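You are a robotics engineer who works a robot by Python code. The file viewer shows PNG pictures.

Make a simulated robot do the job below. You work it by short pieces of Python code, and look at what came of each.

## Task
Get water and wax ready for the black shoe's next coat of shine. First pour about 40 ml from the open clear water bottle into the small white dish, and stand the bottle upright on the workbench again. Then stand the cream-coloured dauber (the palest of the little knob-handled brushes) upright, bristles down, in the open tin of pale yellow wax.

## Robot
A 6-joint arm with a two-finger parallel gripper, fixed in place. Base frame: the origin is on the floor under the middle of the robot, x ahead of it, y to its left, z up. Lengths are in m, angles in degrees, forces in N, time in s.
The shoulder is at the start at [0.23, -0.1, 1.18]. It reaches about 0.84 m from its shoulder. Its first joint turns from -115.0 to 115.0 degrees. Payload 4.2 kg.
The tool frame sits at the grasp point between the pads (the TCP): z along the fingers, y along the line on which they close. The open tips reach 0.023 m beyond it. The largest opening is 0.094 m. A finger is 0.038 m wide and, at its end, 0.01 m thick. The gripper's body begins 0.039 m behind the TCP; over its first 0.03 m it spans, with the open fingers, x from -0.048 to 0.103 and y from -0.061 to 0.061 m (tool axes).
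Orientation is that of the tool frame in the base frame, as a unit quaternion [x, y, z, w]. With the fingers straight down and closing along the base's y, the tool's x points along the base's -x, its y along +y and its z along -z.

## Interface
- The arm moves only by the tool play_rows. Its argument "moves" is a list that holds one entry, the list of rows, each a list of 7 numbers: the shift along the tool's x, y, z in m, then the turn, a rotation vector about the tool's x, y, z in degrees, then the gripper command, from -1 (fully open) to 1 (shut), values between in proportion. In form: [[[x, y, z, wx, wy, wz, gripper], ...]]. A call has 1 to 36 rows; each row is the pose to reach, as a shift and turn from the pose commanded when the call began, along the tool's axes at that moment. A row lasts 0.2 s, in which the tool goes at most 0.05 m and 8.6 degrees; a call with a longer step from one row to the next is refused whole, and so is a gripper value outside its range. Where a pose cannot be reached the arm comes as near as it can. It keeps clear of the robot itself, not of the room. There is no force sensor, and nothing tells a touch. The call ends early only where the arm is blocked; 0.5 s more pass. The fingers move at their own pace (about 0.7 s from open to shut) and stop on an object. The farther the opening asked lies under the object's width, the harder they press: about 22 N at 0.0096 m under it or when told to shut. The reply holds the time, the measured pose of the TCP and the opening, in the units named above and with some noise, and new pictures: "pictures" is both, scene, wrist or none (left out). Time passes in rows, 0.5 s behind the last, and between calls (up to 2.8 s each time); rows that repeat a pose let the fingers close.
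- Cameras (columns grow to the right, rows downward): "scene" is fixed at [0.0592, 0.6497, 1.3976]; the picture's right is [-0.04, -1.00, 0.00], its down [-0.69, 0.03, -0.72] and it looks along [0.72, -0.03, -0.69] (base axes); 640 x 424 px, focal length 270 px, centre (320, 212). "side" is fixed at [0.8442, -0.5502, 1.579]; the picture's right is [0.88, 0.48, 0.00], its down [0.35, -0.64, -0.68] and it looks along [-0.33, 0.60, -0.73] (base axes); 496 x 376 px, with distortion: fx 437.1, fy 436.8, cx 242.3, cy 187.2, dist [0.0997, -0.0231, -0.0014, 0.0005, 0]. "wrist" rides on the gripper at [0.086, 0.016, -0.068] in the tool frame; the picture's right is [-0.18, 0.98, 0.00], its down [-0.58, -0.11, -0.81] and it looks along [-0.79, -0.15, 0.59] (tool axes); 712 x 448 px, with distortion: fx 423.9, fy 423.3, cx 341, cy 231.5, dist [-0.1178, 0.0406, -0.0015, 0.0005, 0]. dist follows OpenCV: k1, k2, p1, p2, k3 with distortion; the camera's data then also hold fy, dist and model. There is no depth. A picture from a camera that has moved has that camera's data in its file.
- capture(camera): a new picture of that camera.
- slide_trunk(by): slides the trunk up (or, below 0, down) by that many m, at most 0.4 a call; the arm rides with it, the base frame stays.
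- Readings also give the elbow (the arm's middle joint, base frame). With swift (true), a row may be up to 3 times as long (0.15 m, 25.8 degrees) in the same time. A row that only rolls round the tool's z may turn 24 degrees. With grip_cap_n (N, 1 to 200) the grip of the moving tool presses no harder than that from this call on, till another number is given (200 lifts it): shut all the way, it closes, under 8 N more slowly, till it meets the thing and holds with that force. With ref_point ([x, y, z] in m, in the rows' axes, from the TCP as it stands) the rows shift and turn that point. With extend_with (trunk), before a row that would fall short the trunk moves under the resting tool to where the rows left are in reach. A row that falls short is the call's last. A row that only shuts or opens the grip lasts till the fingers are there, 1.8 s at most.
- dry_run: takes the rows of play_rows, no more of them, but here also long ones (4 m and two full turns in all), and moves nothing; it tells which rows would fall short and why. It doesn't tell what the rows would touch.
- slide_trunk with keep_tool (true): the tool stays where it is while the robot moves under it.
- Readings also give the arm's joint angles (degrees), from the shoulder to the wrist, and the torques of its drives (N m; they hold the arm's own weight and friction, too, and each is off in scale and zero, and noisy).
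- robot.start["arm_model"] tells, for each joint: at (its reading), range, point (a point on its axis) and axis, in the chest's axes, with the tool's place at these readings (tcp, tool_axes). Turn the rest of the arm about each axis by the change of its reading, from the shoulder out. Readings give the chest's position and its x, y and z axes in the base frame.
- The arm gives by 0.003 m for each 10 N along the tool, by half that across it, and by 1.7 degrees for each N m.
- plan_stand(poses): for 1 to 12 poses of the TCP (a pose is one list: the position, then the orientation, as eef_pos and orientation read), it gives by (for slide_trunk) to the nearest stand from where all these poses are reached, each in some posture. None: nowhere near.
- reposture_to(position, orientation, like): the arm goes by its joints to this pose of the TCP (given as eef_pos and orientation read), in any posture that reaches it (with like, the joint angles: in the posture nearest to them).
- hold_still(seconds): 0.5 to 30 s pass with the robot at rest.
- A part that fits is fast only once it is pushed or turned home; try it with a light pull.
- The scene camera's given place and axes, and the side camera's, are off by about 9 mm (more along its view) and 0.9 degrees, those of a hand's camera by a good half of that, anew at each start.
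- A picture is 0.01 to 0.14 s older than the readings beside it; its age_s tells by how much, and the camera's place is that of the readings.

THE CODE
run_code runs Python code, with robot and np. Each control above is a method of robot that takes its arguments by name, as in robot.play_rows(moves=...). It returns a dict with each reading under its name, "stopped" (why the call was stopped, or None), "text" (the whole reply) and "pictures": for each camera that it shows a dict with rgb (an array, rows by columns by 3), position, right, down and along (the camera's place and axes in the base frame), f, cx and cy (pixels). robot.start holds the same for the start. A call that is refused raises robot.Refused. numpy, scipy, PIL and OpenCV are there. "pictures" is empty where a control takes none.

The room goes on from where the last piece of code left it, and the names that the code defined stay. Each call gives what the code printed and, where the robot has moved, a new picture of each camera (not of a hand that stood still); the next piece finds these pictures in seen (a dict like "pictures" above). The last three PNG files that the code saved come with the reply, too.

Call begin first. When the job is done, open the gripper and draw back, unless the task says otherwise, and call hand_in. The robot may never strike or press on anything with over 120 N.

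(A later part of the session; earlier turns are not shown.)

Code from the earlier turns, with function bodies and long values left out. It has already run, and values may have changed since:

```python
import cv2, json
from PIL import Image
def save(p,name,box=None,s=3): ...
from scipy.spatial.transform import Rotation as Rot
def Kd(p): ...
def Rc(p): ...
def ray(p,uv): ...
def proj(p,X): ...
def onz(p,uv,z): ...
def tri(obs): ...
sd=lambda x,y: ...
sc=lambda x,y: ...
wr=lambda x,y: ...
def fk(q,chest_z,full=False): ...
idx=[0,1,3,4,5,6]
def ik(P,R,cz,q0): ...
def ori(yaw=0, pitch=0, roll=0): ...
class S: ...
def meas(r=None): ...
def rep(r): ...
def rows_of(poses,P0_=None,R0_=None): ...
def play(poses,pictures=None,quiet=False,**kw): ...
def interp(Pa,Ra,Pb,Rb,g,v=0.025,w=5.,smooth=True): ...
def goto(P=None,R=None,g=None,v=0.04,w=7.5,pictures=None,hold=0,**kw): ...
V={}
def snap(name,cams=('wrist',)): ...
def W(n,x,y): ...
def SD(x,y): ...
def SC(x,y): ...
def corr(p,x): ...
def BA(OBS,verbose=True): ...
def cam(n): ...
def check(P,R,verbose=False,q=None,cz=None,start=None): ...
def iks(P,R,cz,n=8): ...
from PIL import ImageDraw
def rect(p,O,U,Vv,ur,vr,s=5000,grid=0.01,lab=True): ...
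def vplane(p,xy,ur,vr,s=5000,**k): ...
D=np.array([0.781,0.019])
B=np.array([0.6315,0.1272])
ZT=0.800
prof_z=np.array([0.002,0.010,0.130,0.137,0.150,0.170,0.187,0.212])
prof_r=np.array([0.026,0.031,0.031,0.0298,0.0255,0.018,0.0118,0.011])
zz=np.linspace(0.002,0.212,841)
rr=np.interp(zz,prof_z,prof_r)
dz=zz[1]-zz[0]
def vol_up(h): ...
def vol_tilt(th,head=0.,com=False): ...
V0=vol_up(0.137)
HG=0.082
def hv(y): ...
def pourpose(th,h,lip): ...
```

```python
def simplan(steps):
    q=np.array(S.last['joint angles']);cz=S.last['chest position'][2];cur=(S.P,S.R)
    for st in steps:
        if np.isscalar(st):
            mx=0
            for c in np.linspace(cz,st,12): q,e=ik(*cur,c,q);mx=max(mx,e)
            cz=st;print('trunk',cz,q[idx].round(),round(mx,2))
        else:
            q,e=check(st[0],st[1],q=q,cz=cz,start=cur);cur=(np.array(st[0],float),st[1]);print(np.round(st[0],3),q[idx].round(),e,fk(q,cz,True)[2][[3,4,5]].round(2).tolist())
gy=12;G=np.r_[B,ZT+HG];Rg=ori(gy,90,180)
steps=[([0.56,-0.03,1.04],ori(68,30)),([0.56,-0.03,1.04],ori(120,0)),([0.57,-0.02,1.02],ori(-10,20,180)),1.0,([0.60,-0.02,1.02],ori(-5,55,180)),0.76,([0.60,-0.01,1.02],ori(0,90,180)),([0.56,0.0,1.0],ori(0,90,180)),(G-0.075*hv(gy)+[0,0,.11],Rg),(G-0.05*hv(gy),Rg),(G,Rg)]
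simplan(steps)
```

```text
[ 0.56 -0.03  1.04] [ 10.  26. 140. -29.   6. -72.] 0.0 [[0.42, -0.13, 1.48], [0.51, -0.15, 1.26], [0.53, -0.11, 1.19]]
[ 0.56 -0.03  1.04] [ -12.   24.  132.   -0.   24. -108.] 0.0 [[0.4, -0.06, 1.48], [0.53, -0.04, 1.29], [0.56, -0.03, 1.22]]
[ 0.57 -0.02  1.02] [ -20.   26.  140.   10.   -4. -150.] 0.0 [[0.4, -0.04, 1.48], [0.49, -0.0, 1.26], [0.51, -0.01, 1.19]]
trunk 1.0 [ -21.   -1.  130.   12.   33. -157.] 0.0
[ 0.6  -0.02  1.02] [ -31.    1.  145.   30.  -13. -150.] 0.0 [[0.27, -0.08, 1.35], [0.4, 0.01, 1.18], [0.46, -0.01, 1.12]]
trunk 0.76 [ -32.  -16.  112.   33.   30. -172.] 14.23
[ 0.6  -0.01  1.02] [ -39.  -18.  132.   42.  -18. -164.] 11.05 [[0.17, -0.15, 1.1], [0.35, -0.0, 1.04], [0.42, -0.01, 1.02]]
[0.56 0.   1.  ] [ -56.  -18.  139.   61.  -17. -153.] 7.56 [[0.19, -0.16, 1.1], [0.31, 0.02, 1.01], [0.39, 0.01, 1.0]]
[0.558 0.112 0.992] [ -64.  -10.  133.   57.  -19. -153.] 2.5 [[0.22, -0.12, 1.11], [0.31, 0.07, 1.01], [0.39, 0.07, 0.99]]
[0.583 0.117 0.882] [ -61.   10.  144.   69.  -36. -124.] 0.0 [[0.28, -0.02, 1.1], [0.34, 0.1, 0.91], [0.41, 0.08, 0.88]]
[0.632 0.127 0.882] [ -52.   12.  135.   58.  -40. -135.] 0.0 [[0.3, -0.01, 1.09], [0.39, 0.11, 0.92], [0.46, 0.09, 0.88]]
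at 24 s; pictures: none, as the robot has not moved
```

```python
cz0=S.last['chest position'][2];Dz=cz0-0.76
steps=[([0.56,-0.03,1.04],ori(68,30)),([0.56,-0.03,1.10],ori(120,0)),([0.60,0.0,1.17],ori(-10,20,180)),([0.62,0.05,1.24],ori(-3,55,180)),(G-0.06*hv(gy)+[0,0,Dz],Rg)]
simplan(steps)
```

```text
[ 0.56 -0.03  1.04] [ 10.  26. 140. -29.   6. -72.] 0.0 [[0.42, -0.13, 1.48], [0.51, -0.15, 1.26], [0.53, -0.11, 1.19]]
[ 0.56 -0.03  1.1 ] [ -12.   15.  129.   -0.   36. -108.] 0.0 [[0.35, -0.07, 1.51], [0.52, -0.04, 1.34], [0.56, -0.03, 1.28]]
[0.6  0.   1.17] [ -22.    7.  126.   12.   29. -155.] 0.0 [[0.3, -0.07, 1.52], [0.48, 0.0, 1.39], [0.54, 0.01, 1.34]]
[0.62 0.05 1.24] [ -41.    3.  132.   35.   -1. -150.] 0.0 [[0.27, -0.06, 1.53], [0.41, 0.06, 1.39], [0.48, 0.06, 1.34]]
[0.573 0.115 1.301] [ -63.    9.  146.   71.  -34. -121.] 0.0 [[0.27, -0.02, 1.52], [0.33, 0.1, 1.32], [0.4, 0.08, 1.3]]
at 24 s; pictures: none, as the robot has not moved
```

```python
for P,R in steps:
    goto(P,R)
```

```text
t 25.4 pos [ 0.5567 -0.0331  1.0396] err mm [-3.3 -3.1 -0.4] deg [ 0.4 -0.2 -0.3] gap 0.0944 q [10.0, 26.1, 0.0, 140.9, -29.5, 4.9, -73.4] cz 1.1791 stopped None
t 28.2 pos [ 0.5561 -0.0318  1.0998] err mm [-3.9 -1.8 -0.2] deg [ 0.4  0.2 -0.3] gap 0.0944 q [-11.8, 14.4, 0.0, 130.2, -0.1, 35.0, -108.4] cz 1.1791 stopped None
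t 30.9 pos [ 0.5952 -0.0006  1.169 ] err mm [-4.8 -0.6 -1. ] deg [ 0.   0.7 -0.3] gap 0.0944 q [-23.0, 6.4, 0.0, 127.4, 12.6, 28.1, -154.9] cz 1.1791 stopped None
t 32.9 pos [0.6155 0.05   1.2388] err mm [-4.5  0.  -1.2] deg [0.1 0.4 0. ] gap 0.0944 q [-42.3, 2.4, 0.0, 133.6, 35.8, -1.5, -149.3] cz 1.1791 stopped None
t 34.9 pos [0.5671 0.1133 1.3024] err mm [-5.7 -1.4  1.3] deg [0.1 0.3 0.1] gap 0.0944 q [-64.6, 9.2, 0.0, 146.6, 72.9, -33.8, -119.4] cz 1.1791 stopped None
at 35 s; pictures: scene, wrist, side
```

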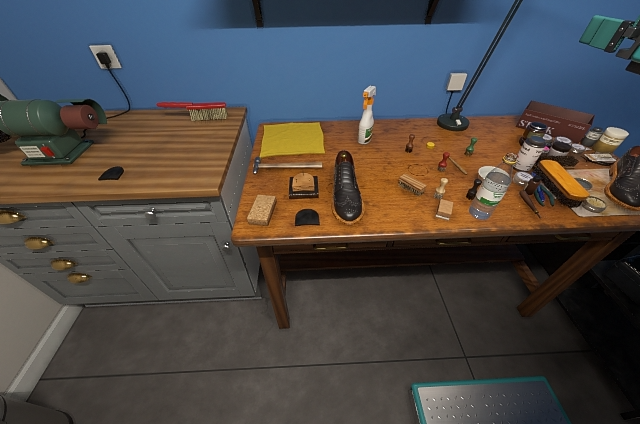

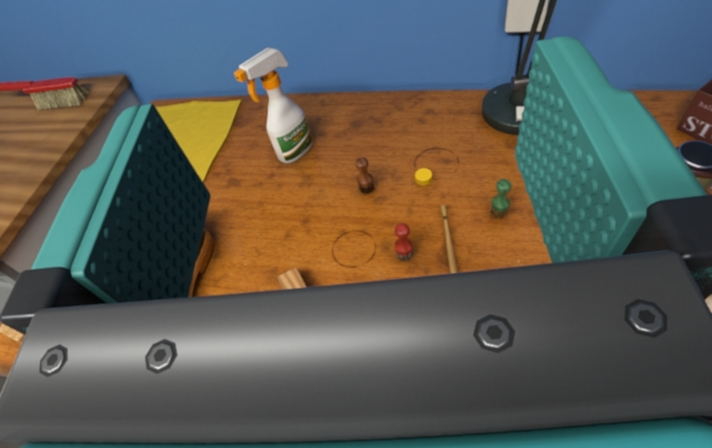

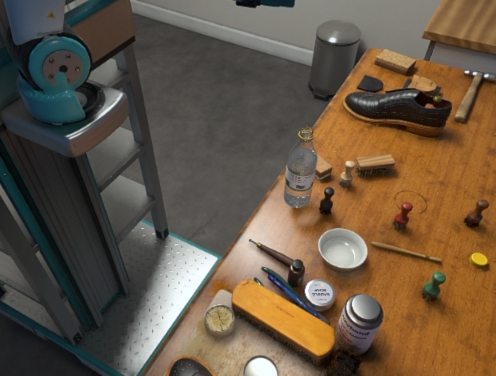

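```python
def avg(n=3,show=True):
    ps=[];rs=[]
    for i in range(n):
        r=robot.hold_still(seconds=0.5);S.last=r
        ps.append(r['eef_pos']);rs.append(r['orientation'])
    P=np.mean(ps,0);Rm=Rot.from_quat(rs).mean()
    if show: print('avg',P,'sd mm',np.std(ps,0)*1000,'rot sd',np.degrees((Rm.inv()*Rot.from_quat(rs)).as_rotvec()).std(0),'err',(P-S.P)*1000,np.degrees(Rot.from_matrix(S.R.T@Rm.as_matrix()).as_rotvec()))
    return P,Rm.as_matrix()
Pm,Rm=avg(4)
S.P=Pm
def trunk(by,keep=False):
    z0=S.last['chest position'][2]
    r=robot.slide_trunk(by=by,keep_tool=keep) if keep else robot.slide_trunk(by=by)
    if not keep: S.P=S.P+[0,0,r['chest position'][2]-z0]
    rep(r);return r
trunk(-0.26)
snap('11');
```

```text
avg [0.5674 0.1134 1.3024] sd mm [0. 0. 0.] rot sd [0.0723 0.0404 0.0041] err [-5.4111 -1.3253  1.3   ] [-0.0265  0.2905  0.0509]
t 40.6 pos [0.568  0.1141 1.0405] err mm [ 0.6  0.7 -5.1] deg [0.1 0.3 0. ] gap 0.0944 q [-64.9, 9.9, 0.0, 146.9, 73.7, -33.9, -118.0] cz 0.9223 stopped None
at 41 s; pictures: scene, wrist, side
```

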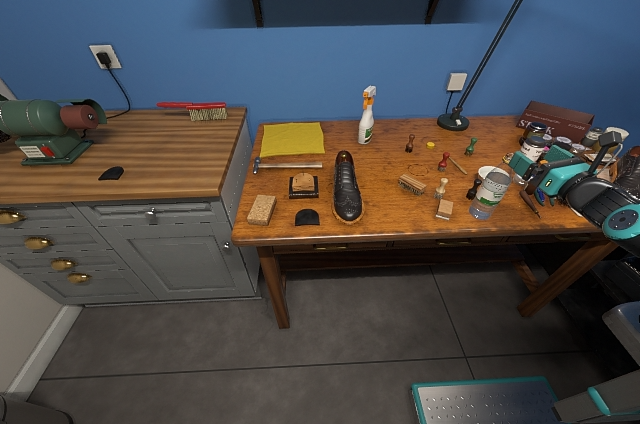

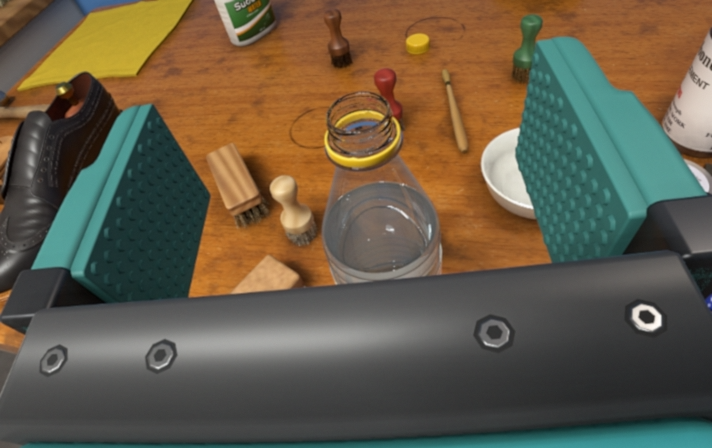

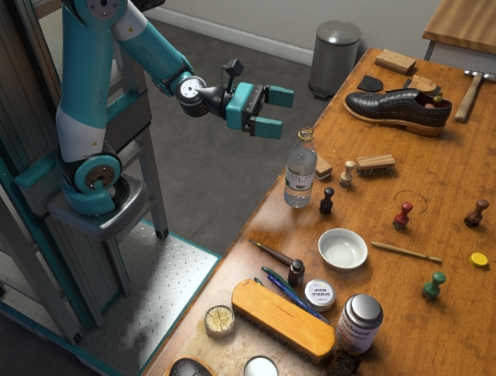

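```python
S.P=np.array(S.last['eef_pos'])
def trunk(by,keep=False):
    r=robot.slide_trunk(by=by,keep_tool=keep) if keep else robot.slide_trunk(by=by)
    if not keep: S.P=S.P+[0,0,by]
    rep(r);return r
c=cam('11_wrist')
print(onz(c,(358.5,112),1.011),onz(c,(363,139),0.999))
Image.fromarray(rect(c,np.array([0,0,1.011]),np.array([1.,0,0]),np.array([0,1.,0]),(.60,.66),(.10,.16),8000)).save('a.png')
trunk(-0.085);snap('12')
trunk(-0.073);snap('13')
save(V['12_wrist'],'b.png',(0,0,712,320),2)
```

```text
[0.6334 0.1278 1.011 ] [0.6311 0.1274 0.999 ]
t 42.3 pos [0.5682 0.1139 0.9561] err mm [ 0.2 -0.2  0.6] deg [0.1 0.3 0. ] gap 0.0944 q [-64.7, 9.9, 0.0, 146.8, 73.6, -34.0, -118.1] cz 0.8374 stopped None
t 43.8 pos [0.569  0.1142 0.8819] err mm [ 1.   0.1 -0.6] deg [0.  0.5 0.1] gap 0.0944 q [-64.6, 9.8, 0.0, 146.7, 73.4, -34.0, -118.4] cz 0.7646 stopped None
at 44 s; pictures: scene, wrist, side, a.png, b.png
```

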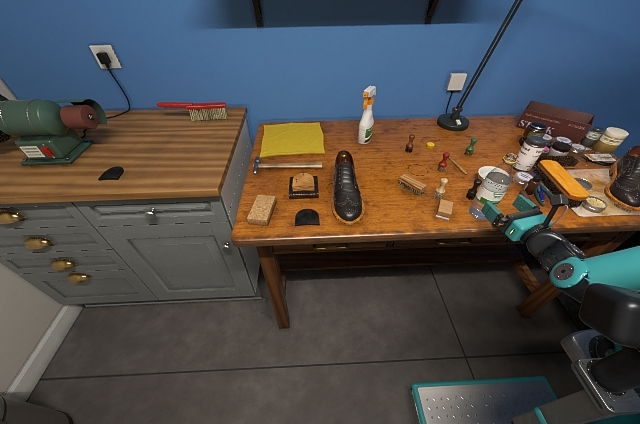

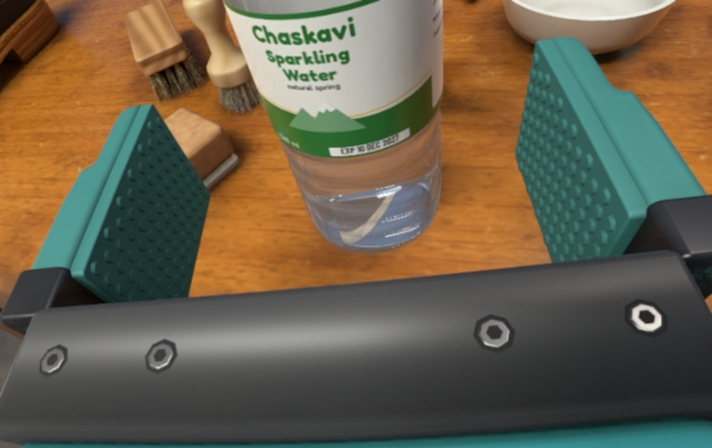

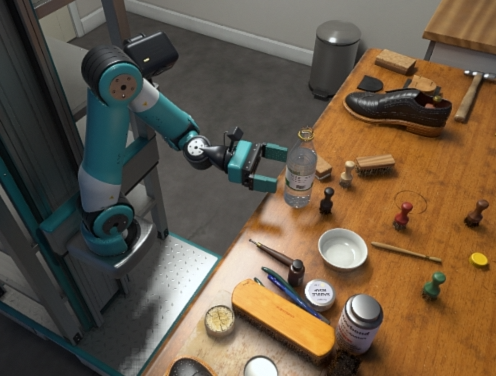

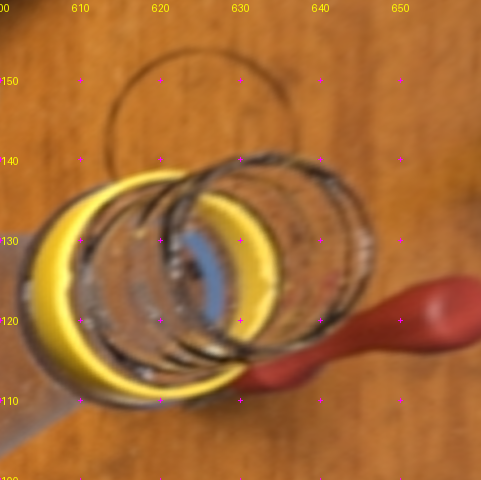

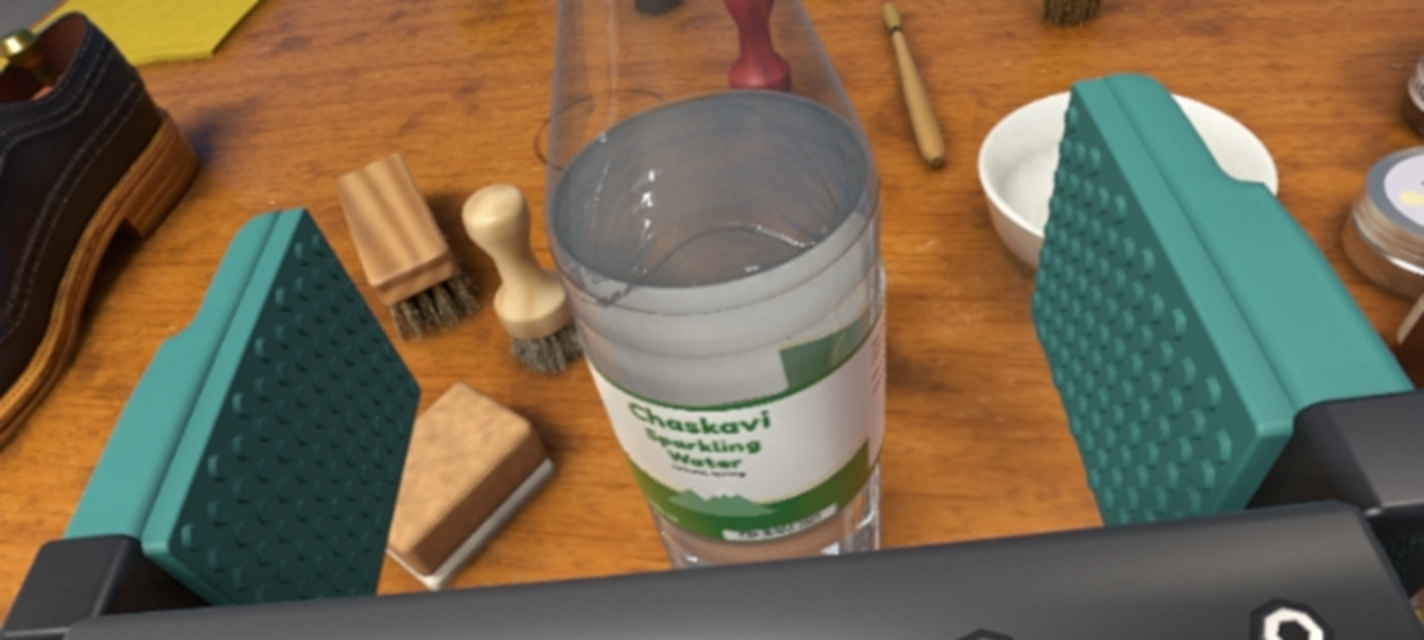

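```python
B=np.array([0.632,0.1275]);G=np.r_[B,ZT+HG]-0.003*hv(gy)
goto(G-0.025*hv(gy),Rg,v=0.015,hold=1)
goto(G,Rg,v=0.01,hold=2)
snap('14');
```

```text
t 45.0 pos [0.6047 0.1228 0.8835] err mm [0.1 1.1 1.5] deg [0.1 0.3 0. ] gap 0.0944 q [-57.3, 11.7, 0.0, 140.2, 65.3, -38.5, -126.7] cz 0.7646 stopped None
t 46.3 pos [0.6298 0.1271 0.8832] err mm [0.7 0.2 1.2] deg [0.  0.3 0.1] gap 0.0944 q [-53.0, 13.1, 0.0, 135.6, 59.4, -40.4, -132.6] cz 0.7646 stopped None
at 46 s; pictures: scene, wrist, side
```

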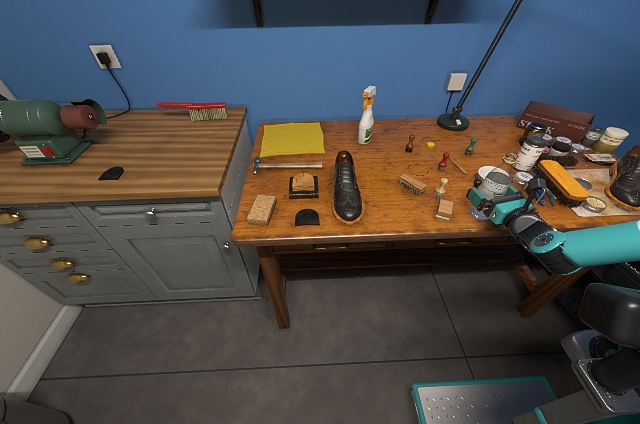

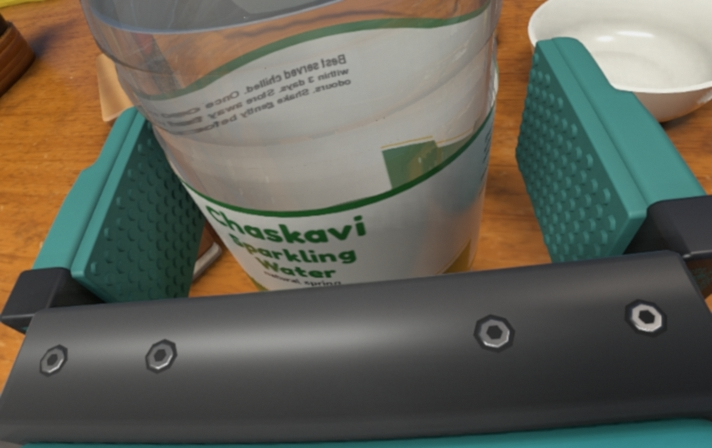

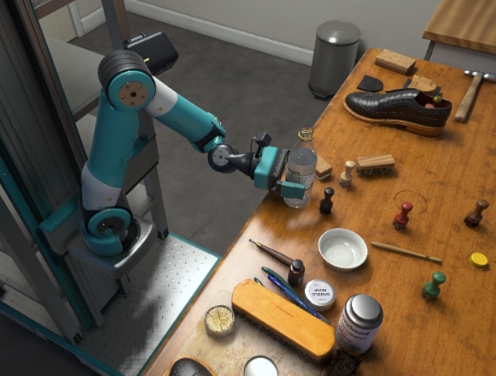

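```python
def gg(gap): return float(np.clip(1-2*gap/0.0944,-1,1))
def grip(gaps,**k):
    return play([(S.P,S.R,gg(x)) for x in gaps],**k)
grip([0.08,0.072,0.072]);snap('15')
grip([0.068,0.064,0.060,0.056,0.052,0.045,0.03,0.0,0.0])
snap('16');
save(V['15_wrist'],'a.png',(0,0,712,320),2)
```

```text
t 47.5 pos [0.6298 0.1271 0.8831] err mm [0.7 0.2 1.1] deg [0.1 0.3 0.1] gap 0.0719 q [-53.0, 13.1, 0.0, 135.6, 59.4, -40.4, -132.6] cz 0.7646 stopped None
t 49.7 pos [0.6299 0.1271 0.883 ] err mm [0.8 0.2 1. ] deg [0.1 0.3 0. ] gap 0.0592 q [-53.0, 13.2, 0.0, 135.6, 59.4, -40.5, -132.5] cz 0.7646 stopped None
at 50 s; pictures: scene, wrist, side, a.png
```

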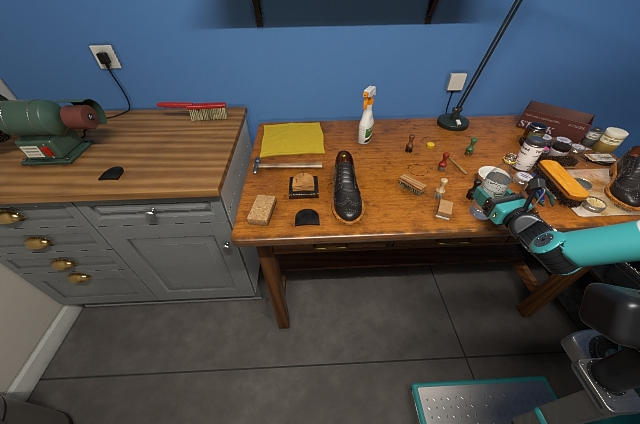

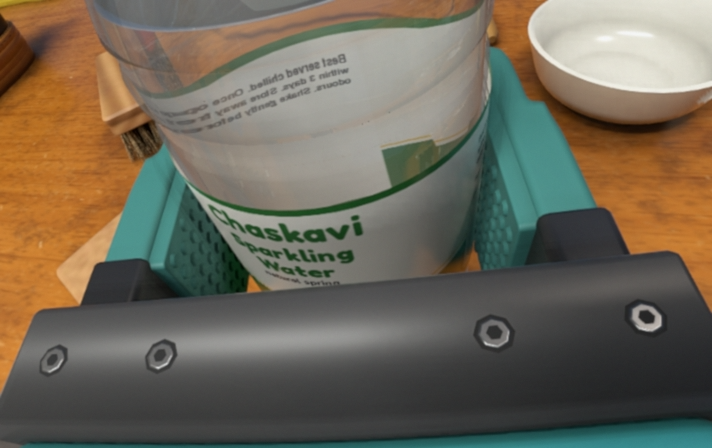

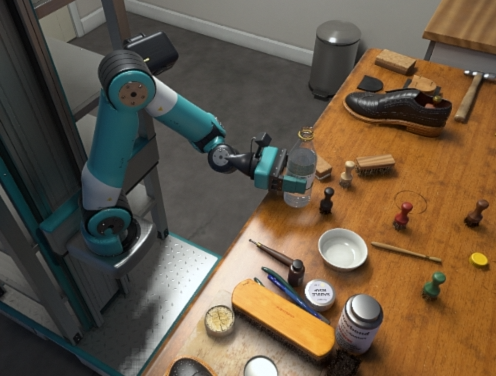

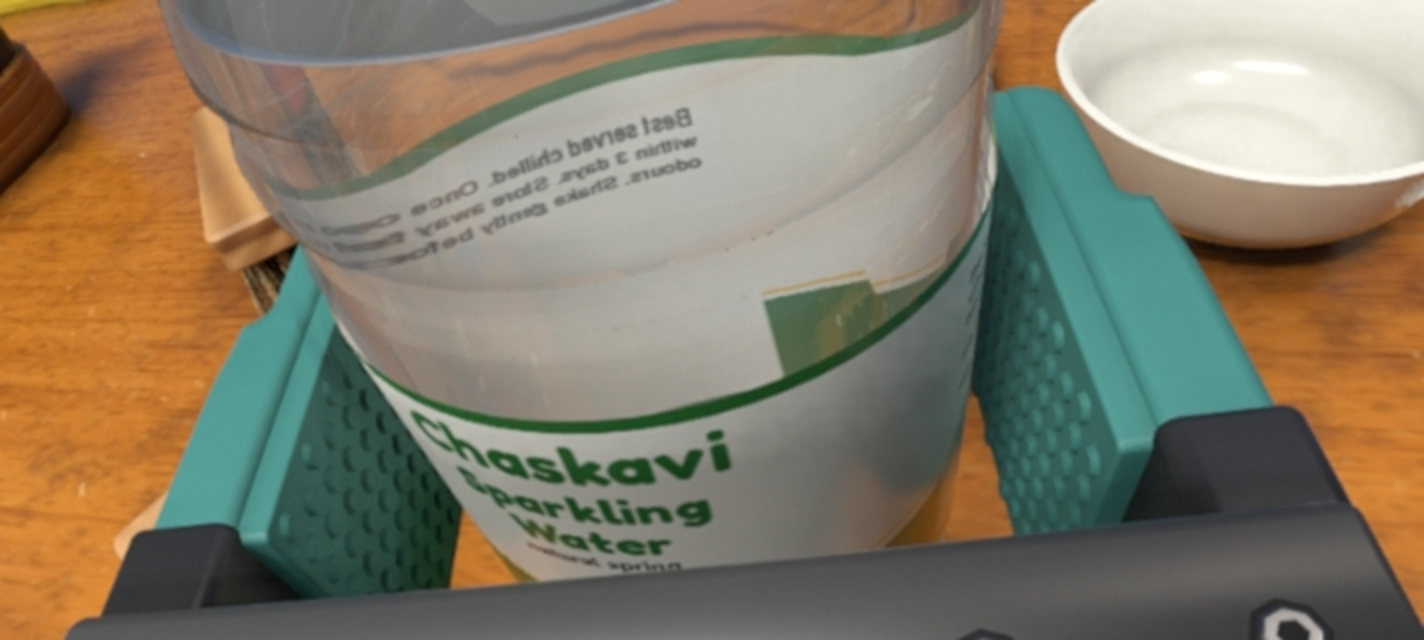

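```python
GRASP=(S.P.copy(),S.R.copy());GM=meas()
c=cam('16_wrist');Pm,Rm=GM
Rcam_t=Rm.T@Rc(c);Pcam_t=Rm.T@(c['position']-Pm);print('cam in tool',Pcam_t)
Bt=Rm.T@(np.r_[B,ZT]-Pm);print('bottle base in tool',Bt)
def toolcam(p):
    q=dict(p);q['position']=Pcam_t;q['right'],q['down'],q['along']=Rcam_t.T;return q
def unwrap(p,r=0.0305,hr=(.095,.145),s=16000,ar=(-60,60),zc=None,yc=0.):
    q=toolcam(p);zc=Bt[2] if zc is None else zc
    hs=np.arange(hr[1],hr[0],-1/s);an=np.radians(np.arange(ar[0],ar[1],0.2))
    Gd=np.stack(np.broadcast_arrays((hs+Bt[0])[:,None],(yc+r*np.sin(an))[None,:],(zc-r*np.cos(an))[None,:]),-1)
    m=proj(q,Gd.reshape(-1,3)).reshape(len(hs),len(an),2).astype(np.float32)
    im=Image.fromarray(cv2.remap(np.asarray(p['rgb']).astype(np.uint8),m[...,0],m[...,1],cv2.INTER_CUBIC));dr=ImageDraw.Draw(im)
    for h in range(int(round(hr[0]*1000)),int(round(hr[1]*1000))):
        y=(hr[1]-h/1000)*s
        for x in (0,150,300,450): dr.line([x,y,x+(10 if h%5==0 else 4),y],fill=(255,0,255))
        if h%5==0: dr.text((12,y-5),str(h),fill=(255,255,0))
    return np.array(im)
goto(G+[0,0,0.05],Rg,v=0.012,hold=2);avg(2);snap('17')
Image.fromarray(np.hstack([unwrap(V['16_wrist']),unwrap(V['17_wrist'])])).save('a.png')
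```

```text
cam in tool [ 0.075   0.0121 -0.0679]
bottle base in tool [-0.083   0.0001  0.0017]
t 51.6 pos [0.6292 0.1259 0.9344] err mm [ 0.1 -1.   2.4] deg [0.1 0.3 0.1] gap 0.0592 q [-51.4, 4.6, 0.0, 131.0, 49.7, -33.7, -147.0] cz 0.7646 stopped None
avg [0.6293 0.126  0.9343] sd mm [0.   0.   0.05] rot sd [0. 0. 0.] err [ 0.2344 -0.8763  2.25  ] [-0.071   0.2501  0.0552]
at 53 s; pictures: scene, wrist, side, a.png
```

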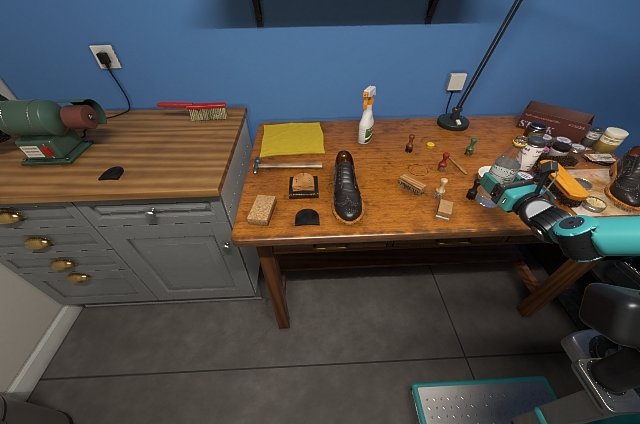

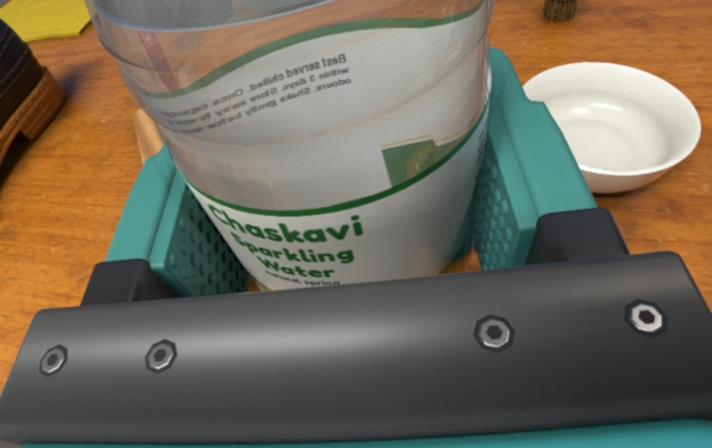

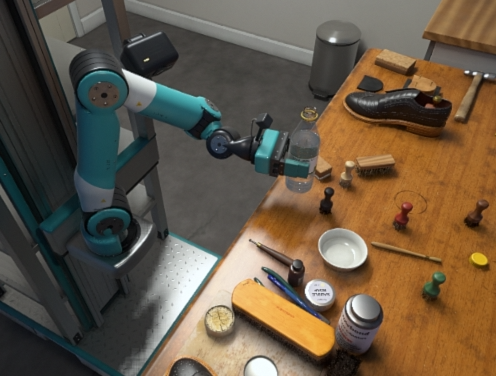

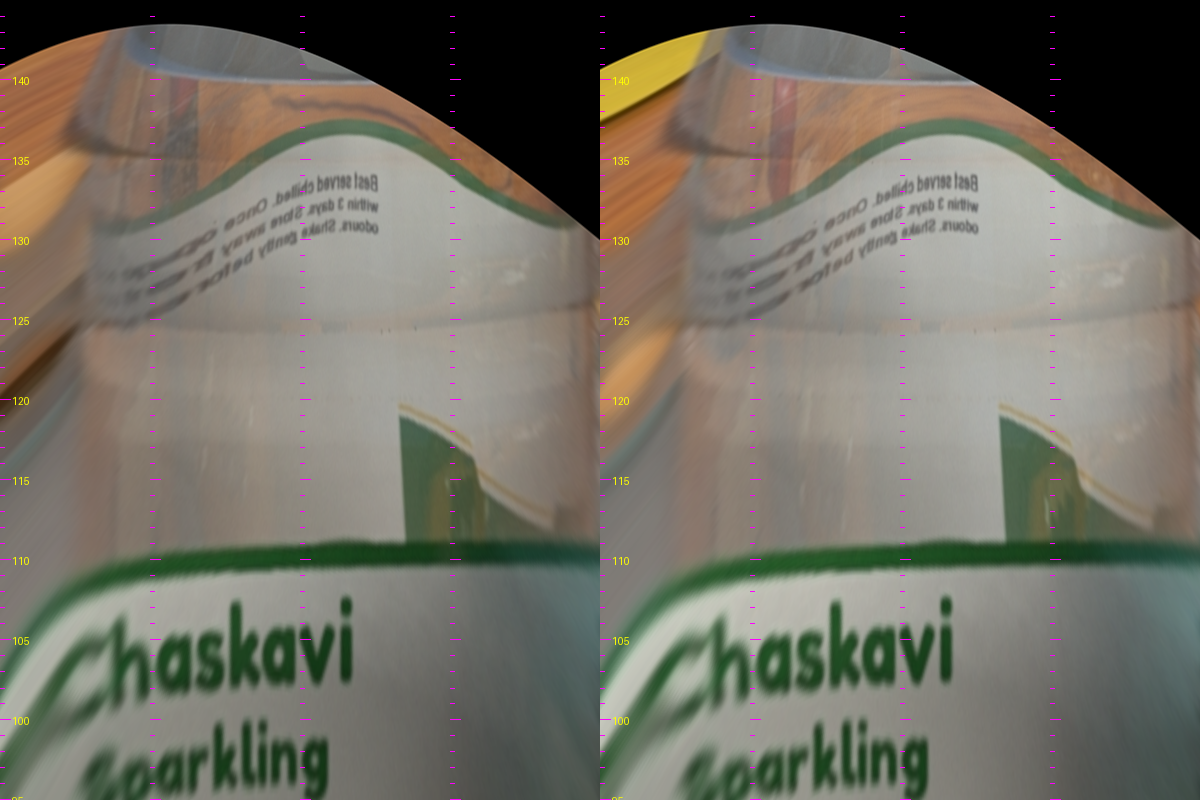

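```python
LIP=np.array([0.212+Bt[0],0,Bt[2]+0.011]);HP=-12
TP=np.r_[D,0]-(0.006+0.129)*hv(HP);print(TP)
def ppose(th):
    z=np.interp(th,[0,30,50,65,72,90],[0.925,0.92,0.90,0.875,0.863,0.861])
    back=np.interp(th,[0,45,72],[-0.015,-0.005,0.0])
    h=np.interp(th,[0,45,65],[-4,-10,HP])
    return np.r_[TP[:2],z]-back*hv(HP),ori(h,90-th,180)
for th in [0,20,40,60,70,76,80]:
    P,R=ppose(th);t=np.radians(th);print(th,P,'lip',P+R@LIP,'low',P[2]-0.083*np.cos(t)-0.032*np.sin(t))
simplan([ppose(t) for t in [0,15,30,45,60,70,82]])
```

```text
[0.649  0.0471 0.    ]
0 [0.6636 0.0439 0.925 ] lip [0.6762 0.0431 1.054 ] low 0.8420000000000001
20 [0.6593 0.0449 0.9217] lip [0.7149 0.0384 1.0385] low 0.8327275345550149
40 [0.6549 0.0458 0.91  ] lip [0.7463 0.0308 1.0007] low 0.8258491077111556
60 [0.6511 0.0466 0.8833] lip [0.7668 0.0231 0.9369] low 0.8141205204122313
70 [0.6493 0.047  0.8664] lip [0.7721 0.0209 0.8987] low 0.8079707356673919
76 [0.649  0.0471 0.8626] lip [0.7744 0.0204 0.8815] low 0.8114265749799512
80 [0.649  0.0471 0.8621] lip [0.7754 0.0202 0.872 ] low 0.8161844642683651
[0.664 0.044 0.925] [ -44.    8.  130.   59.  -30. -140.] 0.0 [[0.29, -0.04, 1.11], [0.42, 0.09, 0.95], [0.49, 0.06, 0.93]]
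[0.66  0.045 0.923] [ -42.    3.  125.   47.  -10. -152.] 0.0 [[0.27, -0.06, 1.11], [0.42, 0.08, 1.0], [0.49, 0.06, 0.97]]
[0.657 0.045 0.92 ] [ -40.    1.  117.   41.   10. -159.] 0.0 [[0.26, -0.07, 1.11], [0.43, 0.07, 1.04], [0.51, 0.07, 1.01]]
[0.654 0.046 0.905] [ -36.    3.  110.   35.   28. -161.] 0.0 [[0.27, -0.07, 1.11], [0.46, 0.07, 1.05], [0.53, 0.07, 1.03]]
[0.651 0.047 0.883] [ -32.    6.  104.   28.   43. -161.] 0.0 [[0.29, -0.06, 1.11], [0.49, 0.06, 1.06], [0.56, 0.06, 1.04]]
[0.649 0.047 0.866] [ -28.   10.  101.   21.   52. -159.] 0.0 [[0.31, -0.06, 1.1], [0.52, 0.05, 1.06], [0.59, 0.06, 1.03]]
[0.649 0.047 0.862] [ -23.   14.   94.   11.   65. -155.] 0.0 [[0.34, -0.05, 1.1], [0.55, 0.04, 1.06], [0.62, 0.05, 1.04]]
at 53 s; pictures: none, as the robot has not moved
```

```python
def ppose(th):
    t=np.radians(th)
    z=ZT+np.interp(th,[0,30,60,72,90],[0.042,0.028,0.018,0.015,0.015])+0.083*np.cos(t)+0.032*np.sin(t)
    back=np.interp(th,[0,45,72],[-0.015,-0.005,0.0])
    h=np.interp(th,[0,45,65],[-4,-10,HP])
    return np.r_[TP[:2],z]-back*hv(HP),ori(h,90-th,180)
def tilt(ths,**k):
    r=play([(*ppose(t),1.) for t in ths],**k);S.th=ths[-1];return r
def ramp(a,b,rate):
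    n=max(1,int(np.ceil(abs(b-a)/rate*1.57)));s=(1-np.cos(np.pi*np.arange(1,n+1)/n))/2
    return list(a+(b-a)*s)
def mtilt(r=None):
    P,R=meas(r);return float(np.degrees(np.arccos(R[2,0]))),P+R@LIP
goto(*ppose(0),v=0.015,w=3,hold=2);avg(2);snap('18',('wrist','side','scene'))
tilt(ramp(0,65,3)+[65]);print(mtilt());snap('19',('wrist','side','scene'))
Image.fromarray(unwrap(V['18_wrist'])).save('a.png')
save(V['19_side'],'b.png',(220,130,420,310),5)
save(V['19_scene'],'c.png',(440,130,580,240),7)
print(proj(cam('19_side'),mtilt()[1]),proj(cam('19_scene'),mtilt()[1]))
```

```text
t 55.1 pos [0.6634 0.0442 0.9257] err mm [-0.2  0.3  0.7] deg [-0.1  0.3  0. ] gap 0.0592 q [-43.9, 7.9, 0.0, 130.5, 59.3, -30.4, -139.9] cz 0.7646 stopped None
avg [0.6633 0.0442 0.9256] sd mm [0. 0. 0.] rot sd [0.042  0.0392 0.0418] err [-0.3223  0.2506  0.6   ] [-0.0113  0.3658 -0.0277]
t 63.4 pos [0.6493 0.0469 0.8811] err mm [-0.9  0.1  0.3] deg [-0.2  0.3  0.2] gap 0.0592 q [-30.4, 7.7, 0.0, 101.3, 26.2, 48.9, -160.7] cz 0.7646 stopped None
(64.65988446692316, array([0.7685, 0.0211, 0.9249]))
[[345.733  216.7466]] [[507.3619 153.1276]]
at 64 s; pictures: scene, wrist, side, a.png, b.png, c.png
```

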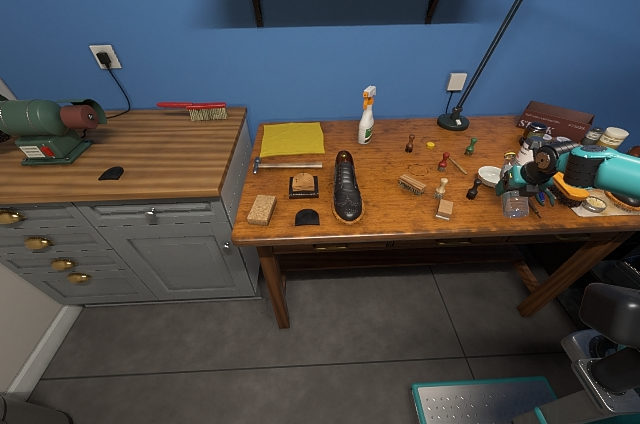

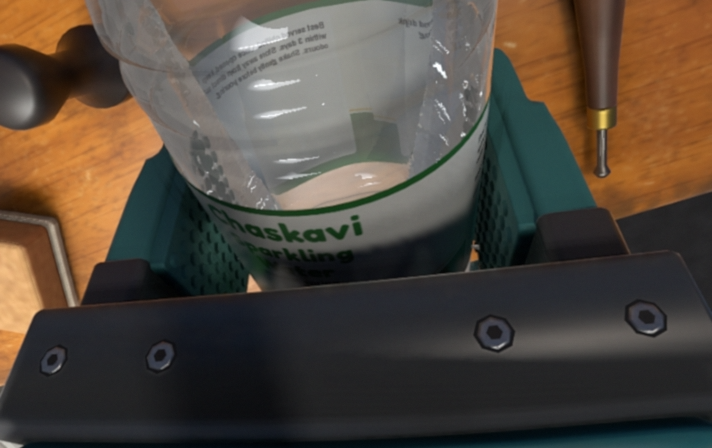

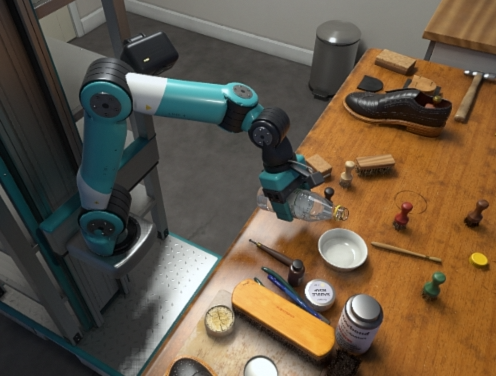

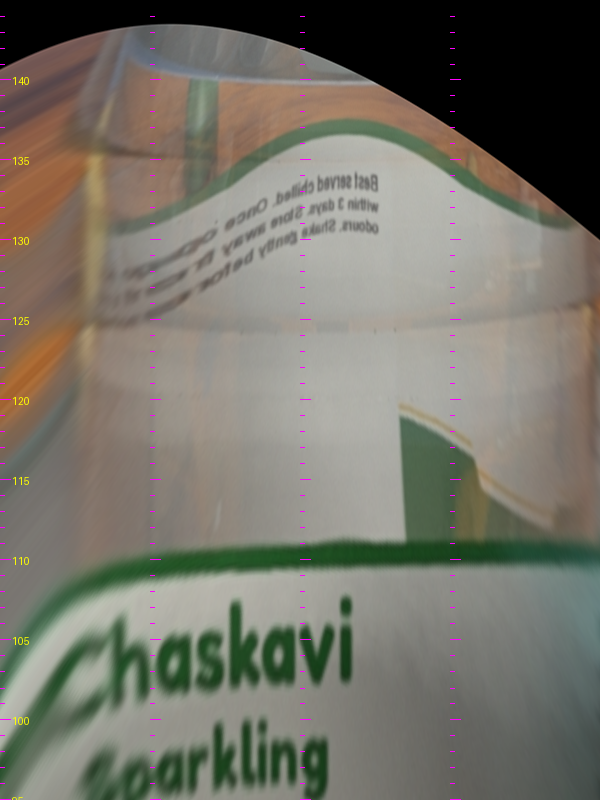

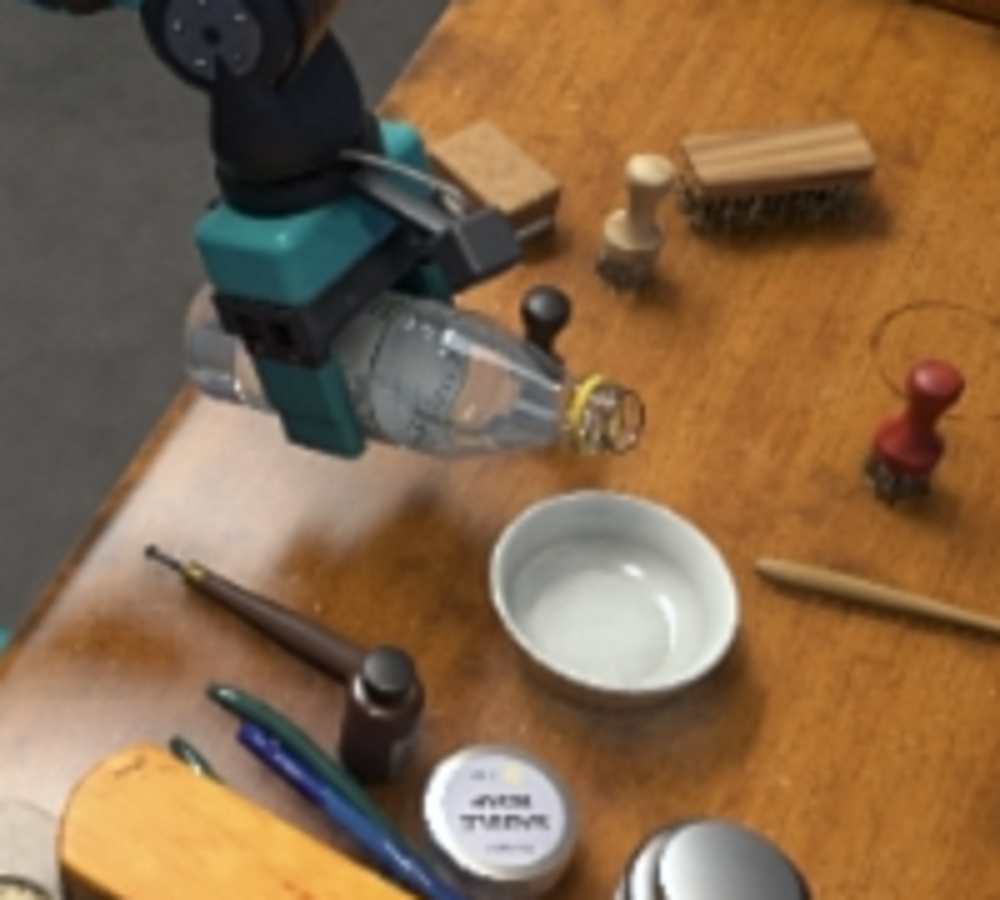

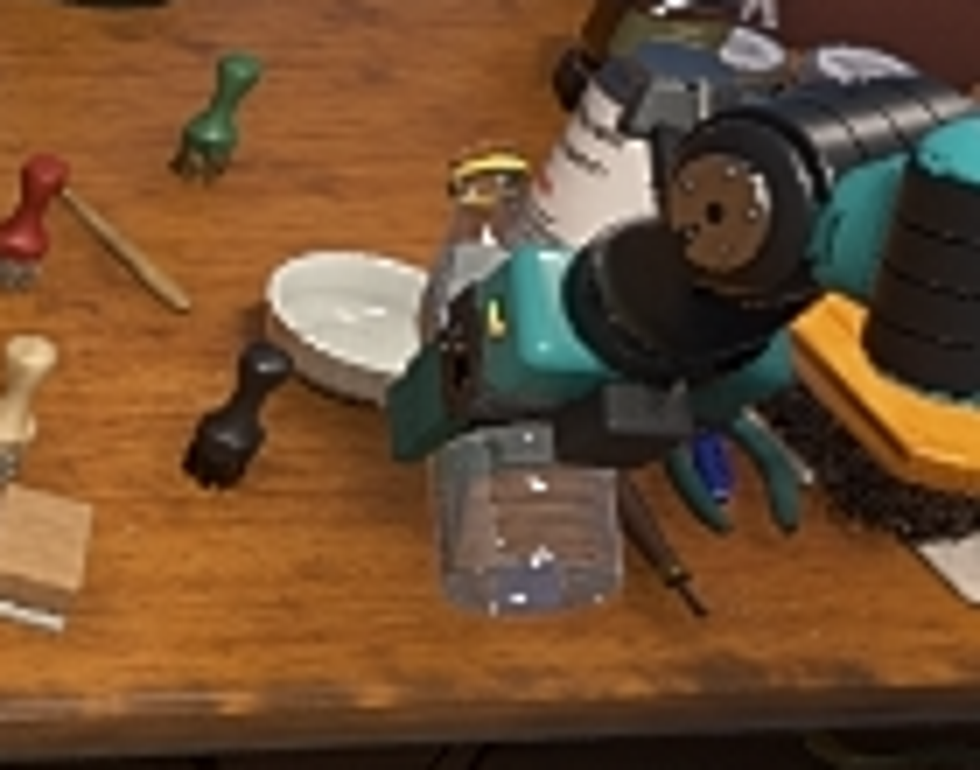

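```python
def strip(names,box=(300,185,380,280),s=6):
    out=[]
    for n in names:
        im=Image.fromarray(V[n]['rgb'].astype(np.uint8)).crop(box);im=im.resize((im.width*s,im.height*s),Image.BICUBIC)
        ImageDraw.Draw(im).text((4,4),n,fill=(255,255,0));out.append(np.array(im))
    return np.hstack(out)
L=[]
for th in [71,73.5,75]:
    tilt(ramp(S.th,th,1.0 if th<72 else 0.5)+[th]*2);print(mtilt());snap(f't{th}',('side',));L.append(f't{th}_side')
Image.fromarray(strip(L)).save('a.png')
```

```text
t 66.8 pos [0.6494 0.0463 0.8737] err mm [ 0.3 -0.7  1.2] deg [-0.1  0.6 -0.2] gap 0.0592 q [-27.9, 9.3, 0.0, 99.2, 21.7, 54.4, -159.9] cz 0.7646 stopped None
(70.4129943186295, array([0.7725, 0.0207, 0.905 ]))
t 69.4 pos [0.6493 0.0473 0.8699] err mm [0.3 0.2 0.6] deg [-0.2  0.5 -0.2] gap 0.0592 q [-26.9, 10.3, 0.0, 98.1, 19.7, 56.7, -159.2] cz 0.7646 stopped None
(72.98627781245997, array([0.7737, 0.0213, 0.8955]))
t 71.1 pos [0.649  0.0461 0.8677] err mm [ 0.  -1.   0.3] deg [ 0.1  0.5 -0.2] gap 0.0592 q [-26.1, 10.7, 0.0, 97.8, 17.9, 57.9, -158.4] cz 0.7646 stopped None
(74.5316138165376, array([0.774 , 0.02  , 0.8899]))
at 71 s; pictures: scene, wrist, side, a.png
```

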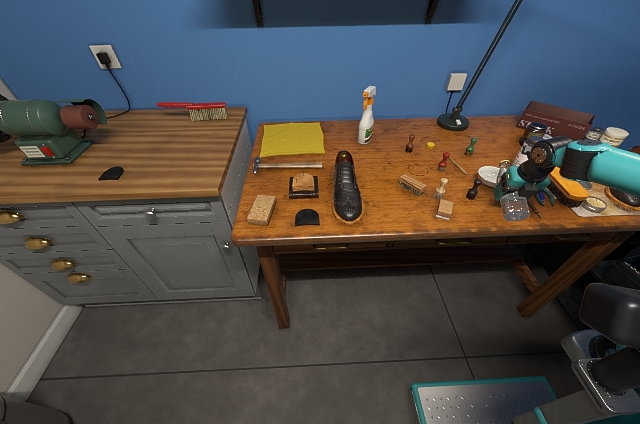

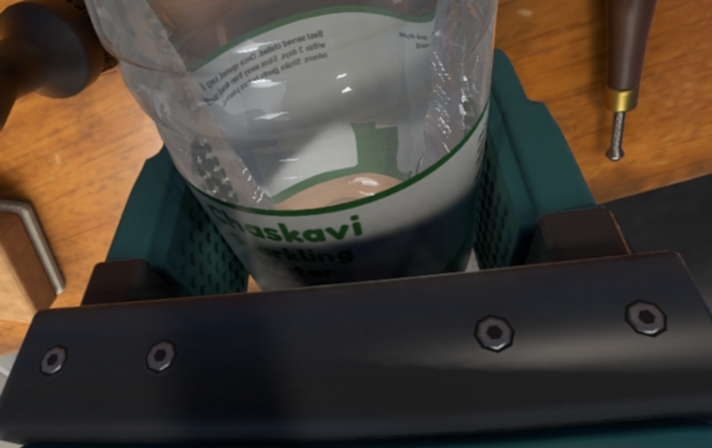

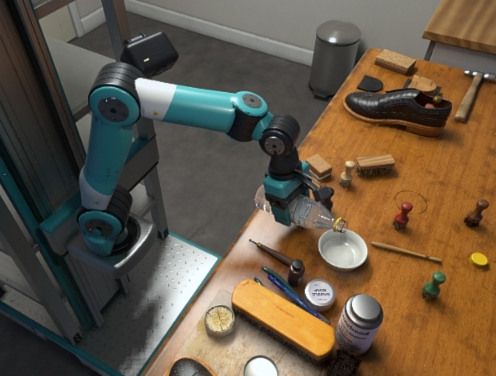

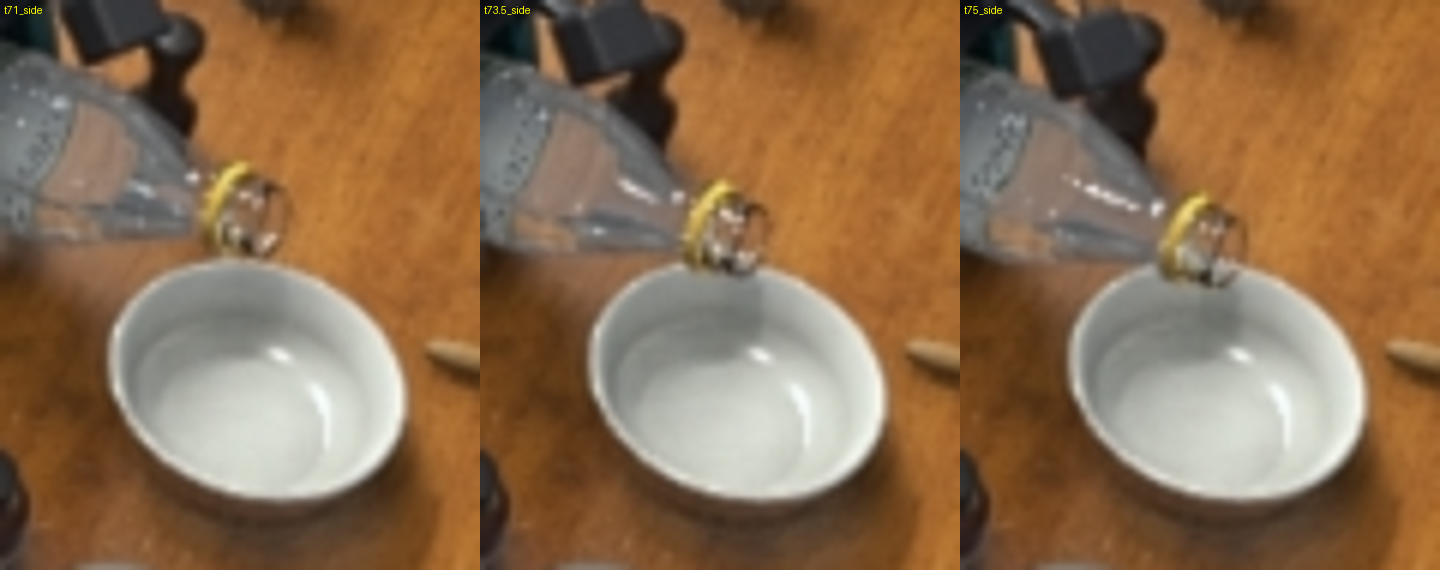

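```python
L=[]
for th in [76,76.8,77.5]:
    tilt(ramp(S.th,th,0.4)+[th]*3);print(mtilt());snap(f't{th}',('side',));L.append(f't{th}_side')
Image.fromarray(strip(L)).save('a.png')
```

```text
t 72.8 pos [0.6497 0.047  0.8654] err mm [ 0.7 -0.1 -0.7] deg [-0.1  0.3 -0.2] gap 0.0592 q [-25.8, 11.3, 0.0, 97.1, 17.4, 59.1, -158.3] cz 0.7646 stopped None
(75.66469284567067, array([0.7751, 0.0208, 0.8851]))
t 74.5 pos [0.6479 0.0466 0.8654] err mm [-1.1 -0.5  0.3] deg [ 0.2  0.6 -0.2] gap 0.0592 q [-25.3, 11.2, 0.0, 97.1, 16.1, 59.5, -157.6] cz 0.7646 stopped None
(76.15236035182676, array([0.7735, 0.0204, 0.884 ]))
t 75.8 pos [0.6483 0.0487 0.8653] err mm [-0.7  1.6  1.1] deg [ 0.1  0.2 -0.1] gap 0.0592 q [-25.2, 11.7, 0.0, 96.4, 15.7, 60.7, -157.4] cz 0.7646 stopped None
(77.29968499543764, array([0.7742, 0.0222, 0.8813]))
at 76 s; pictures: scene, wrist, side, a.png
```

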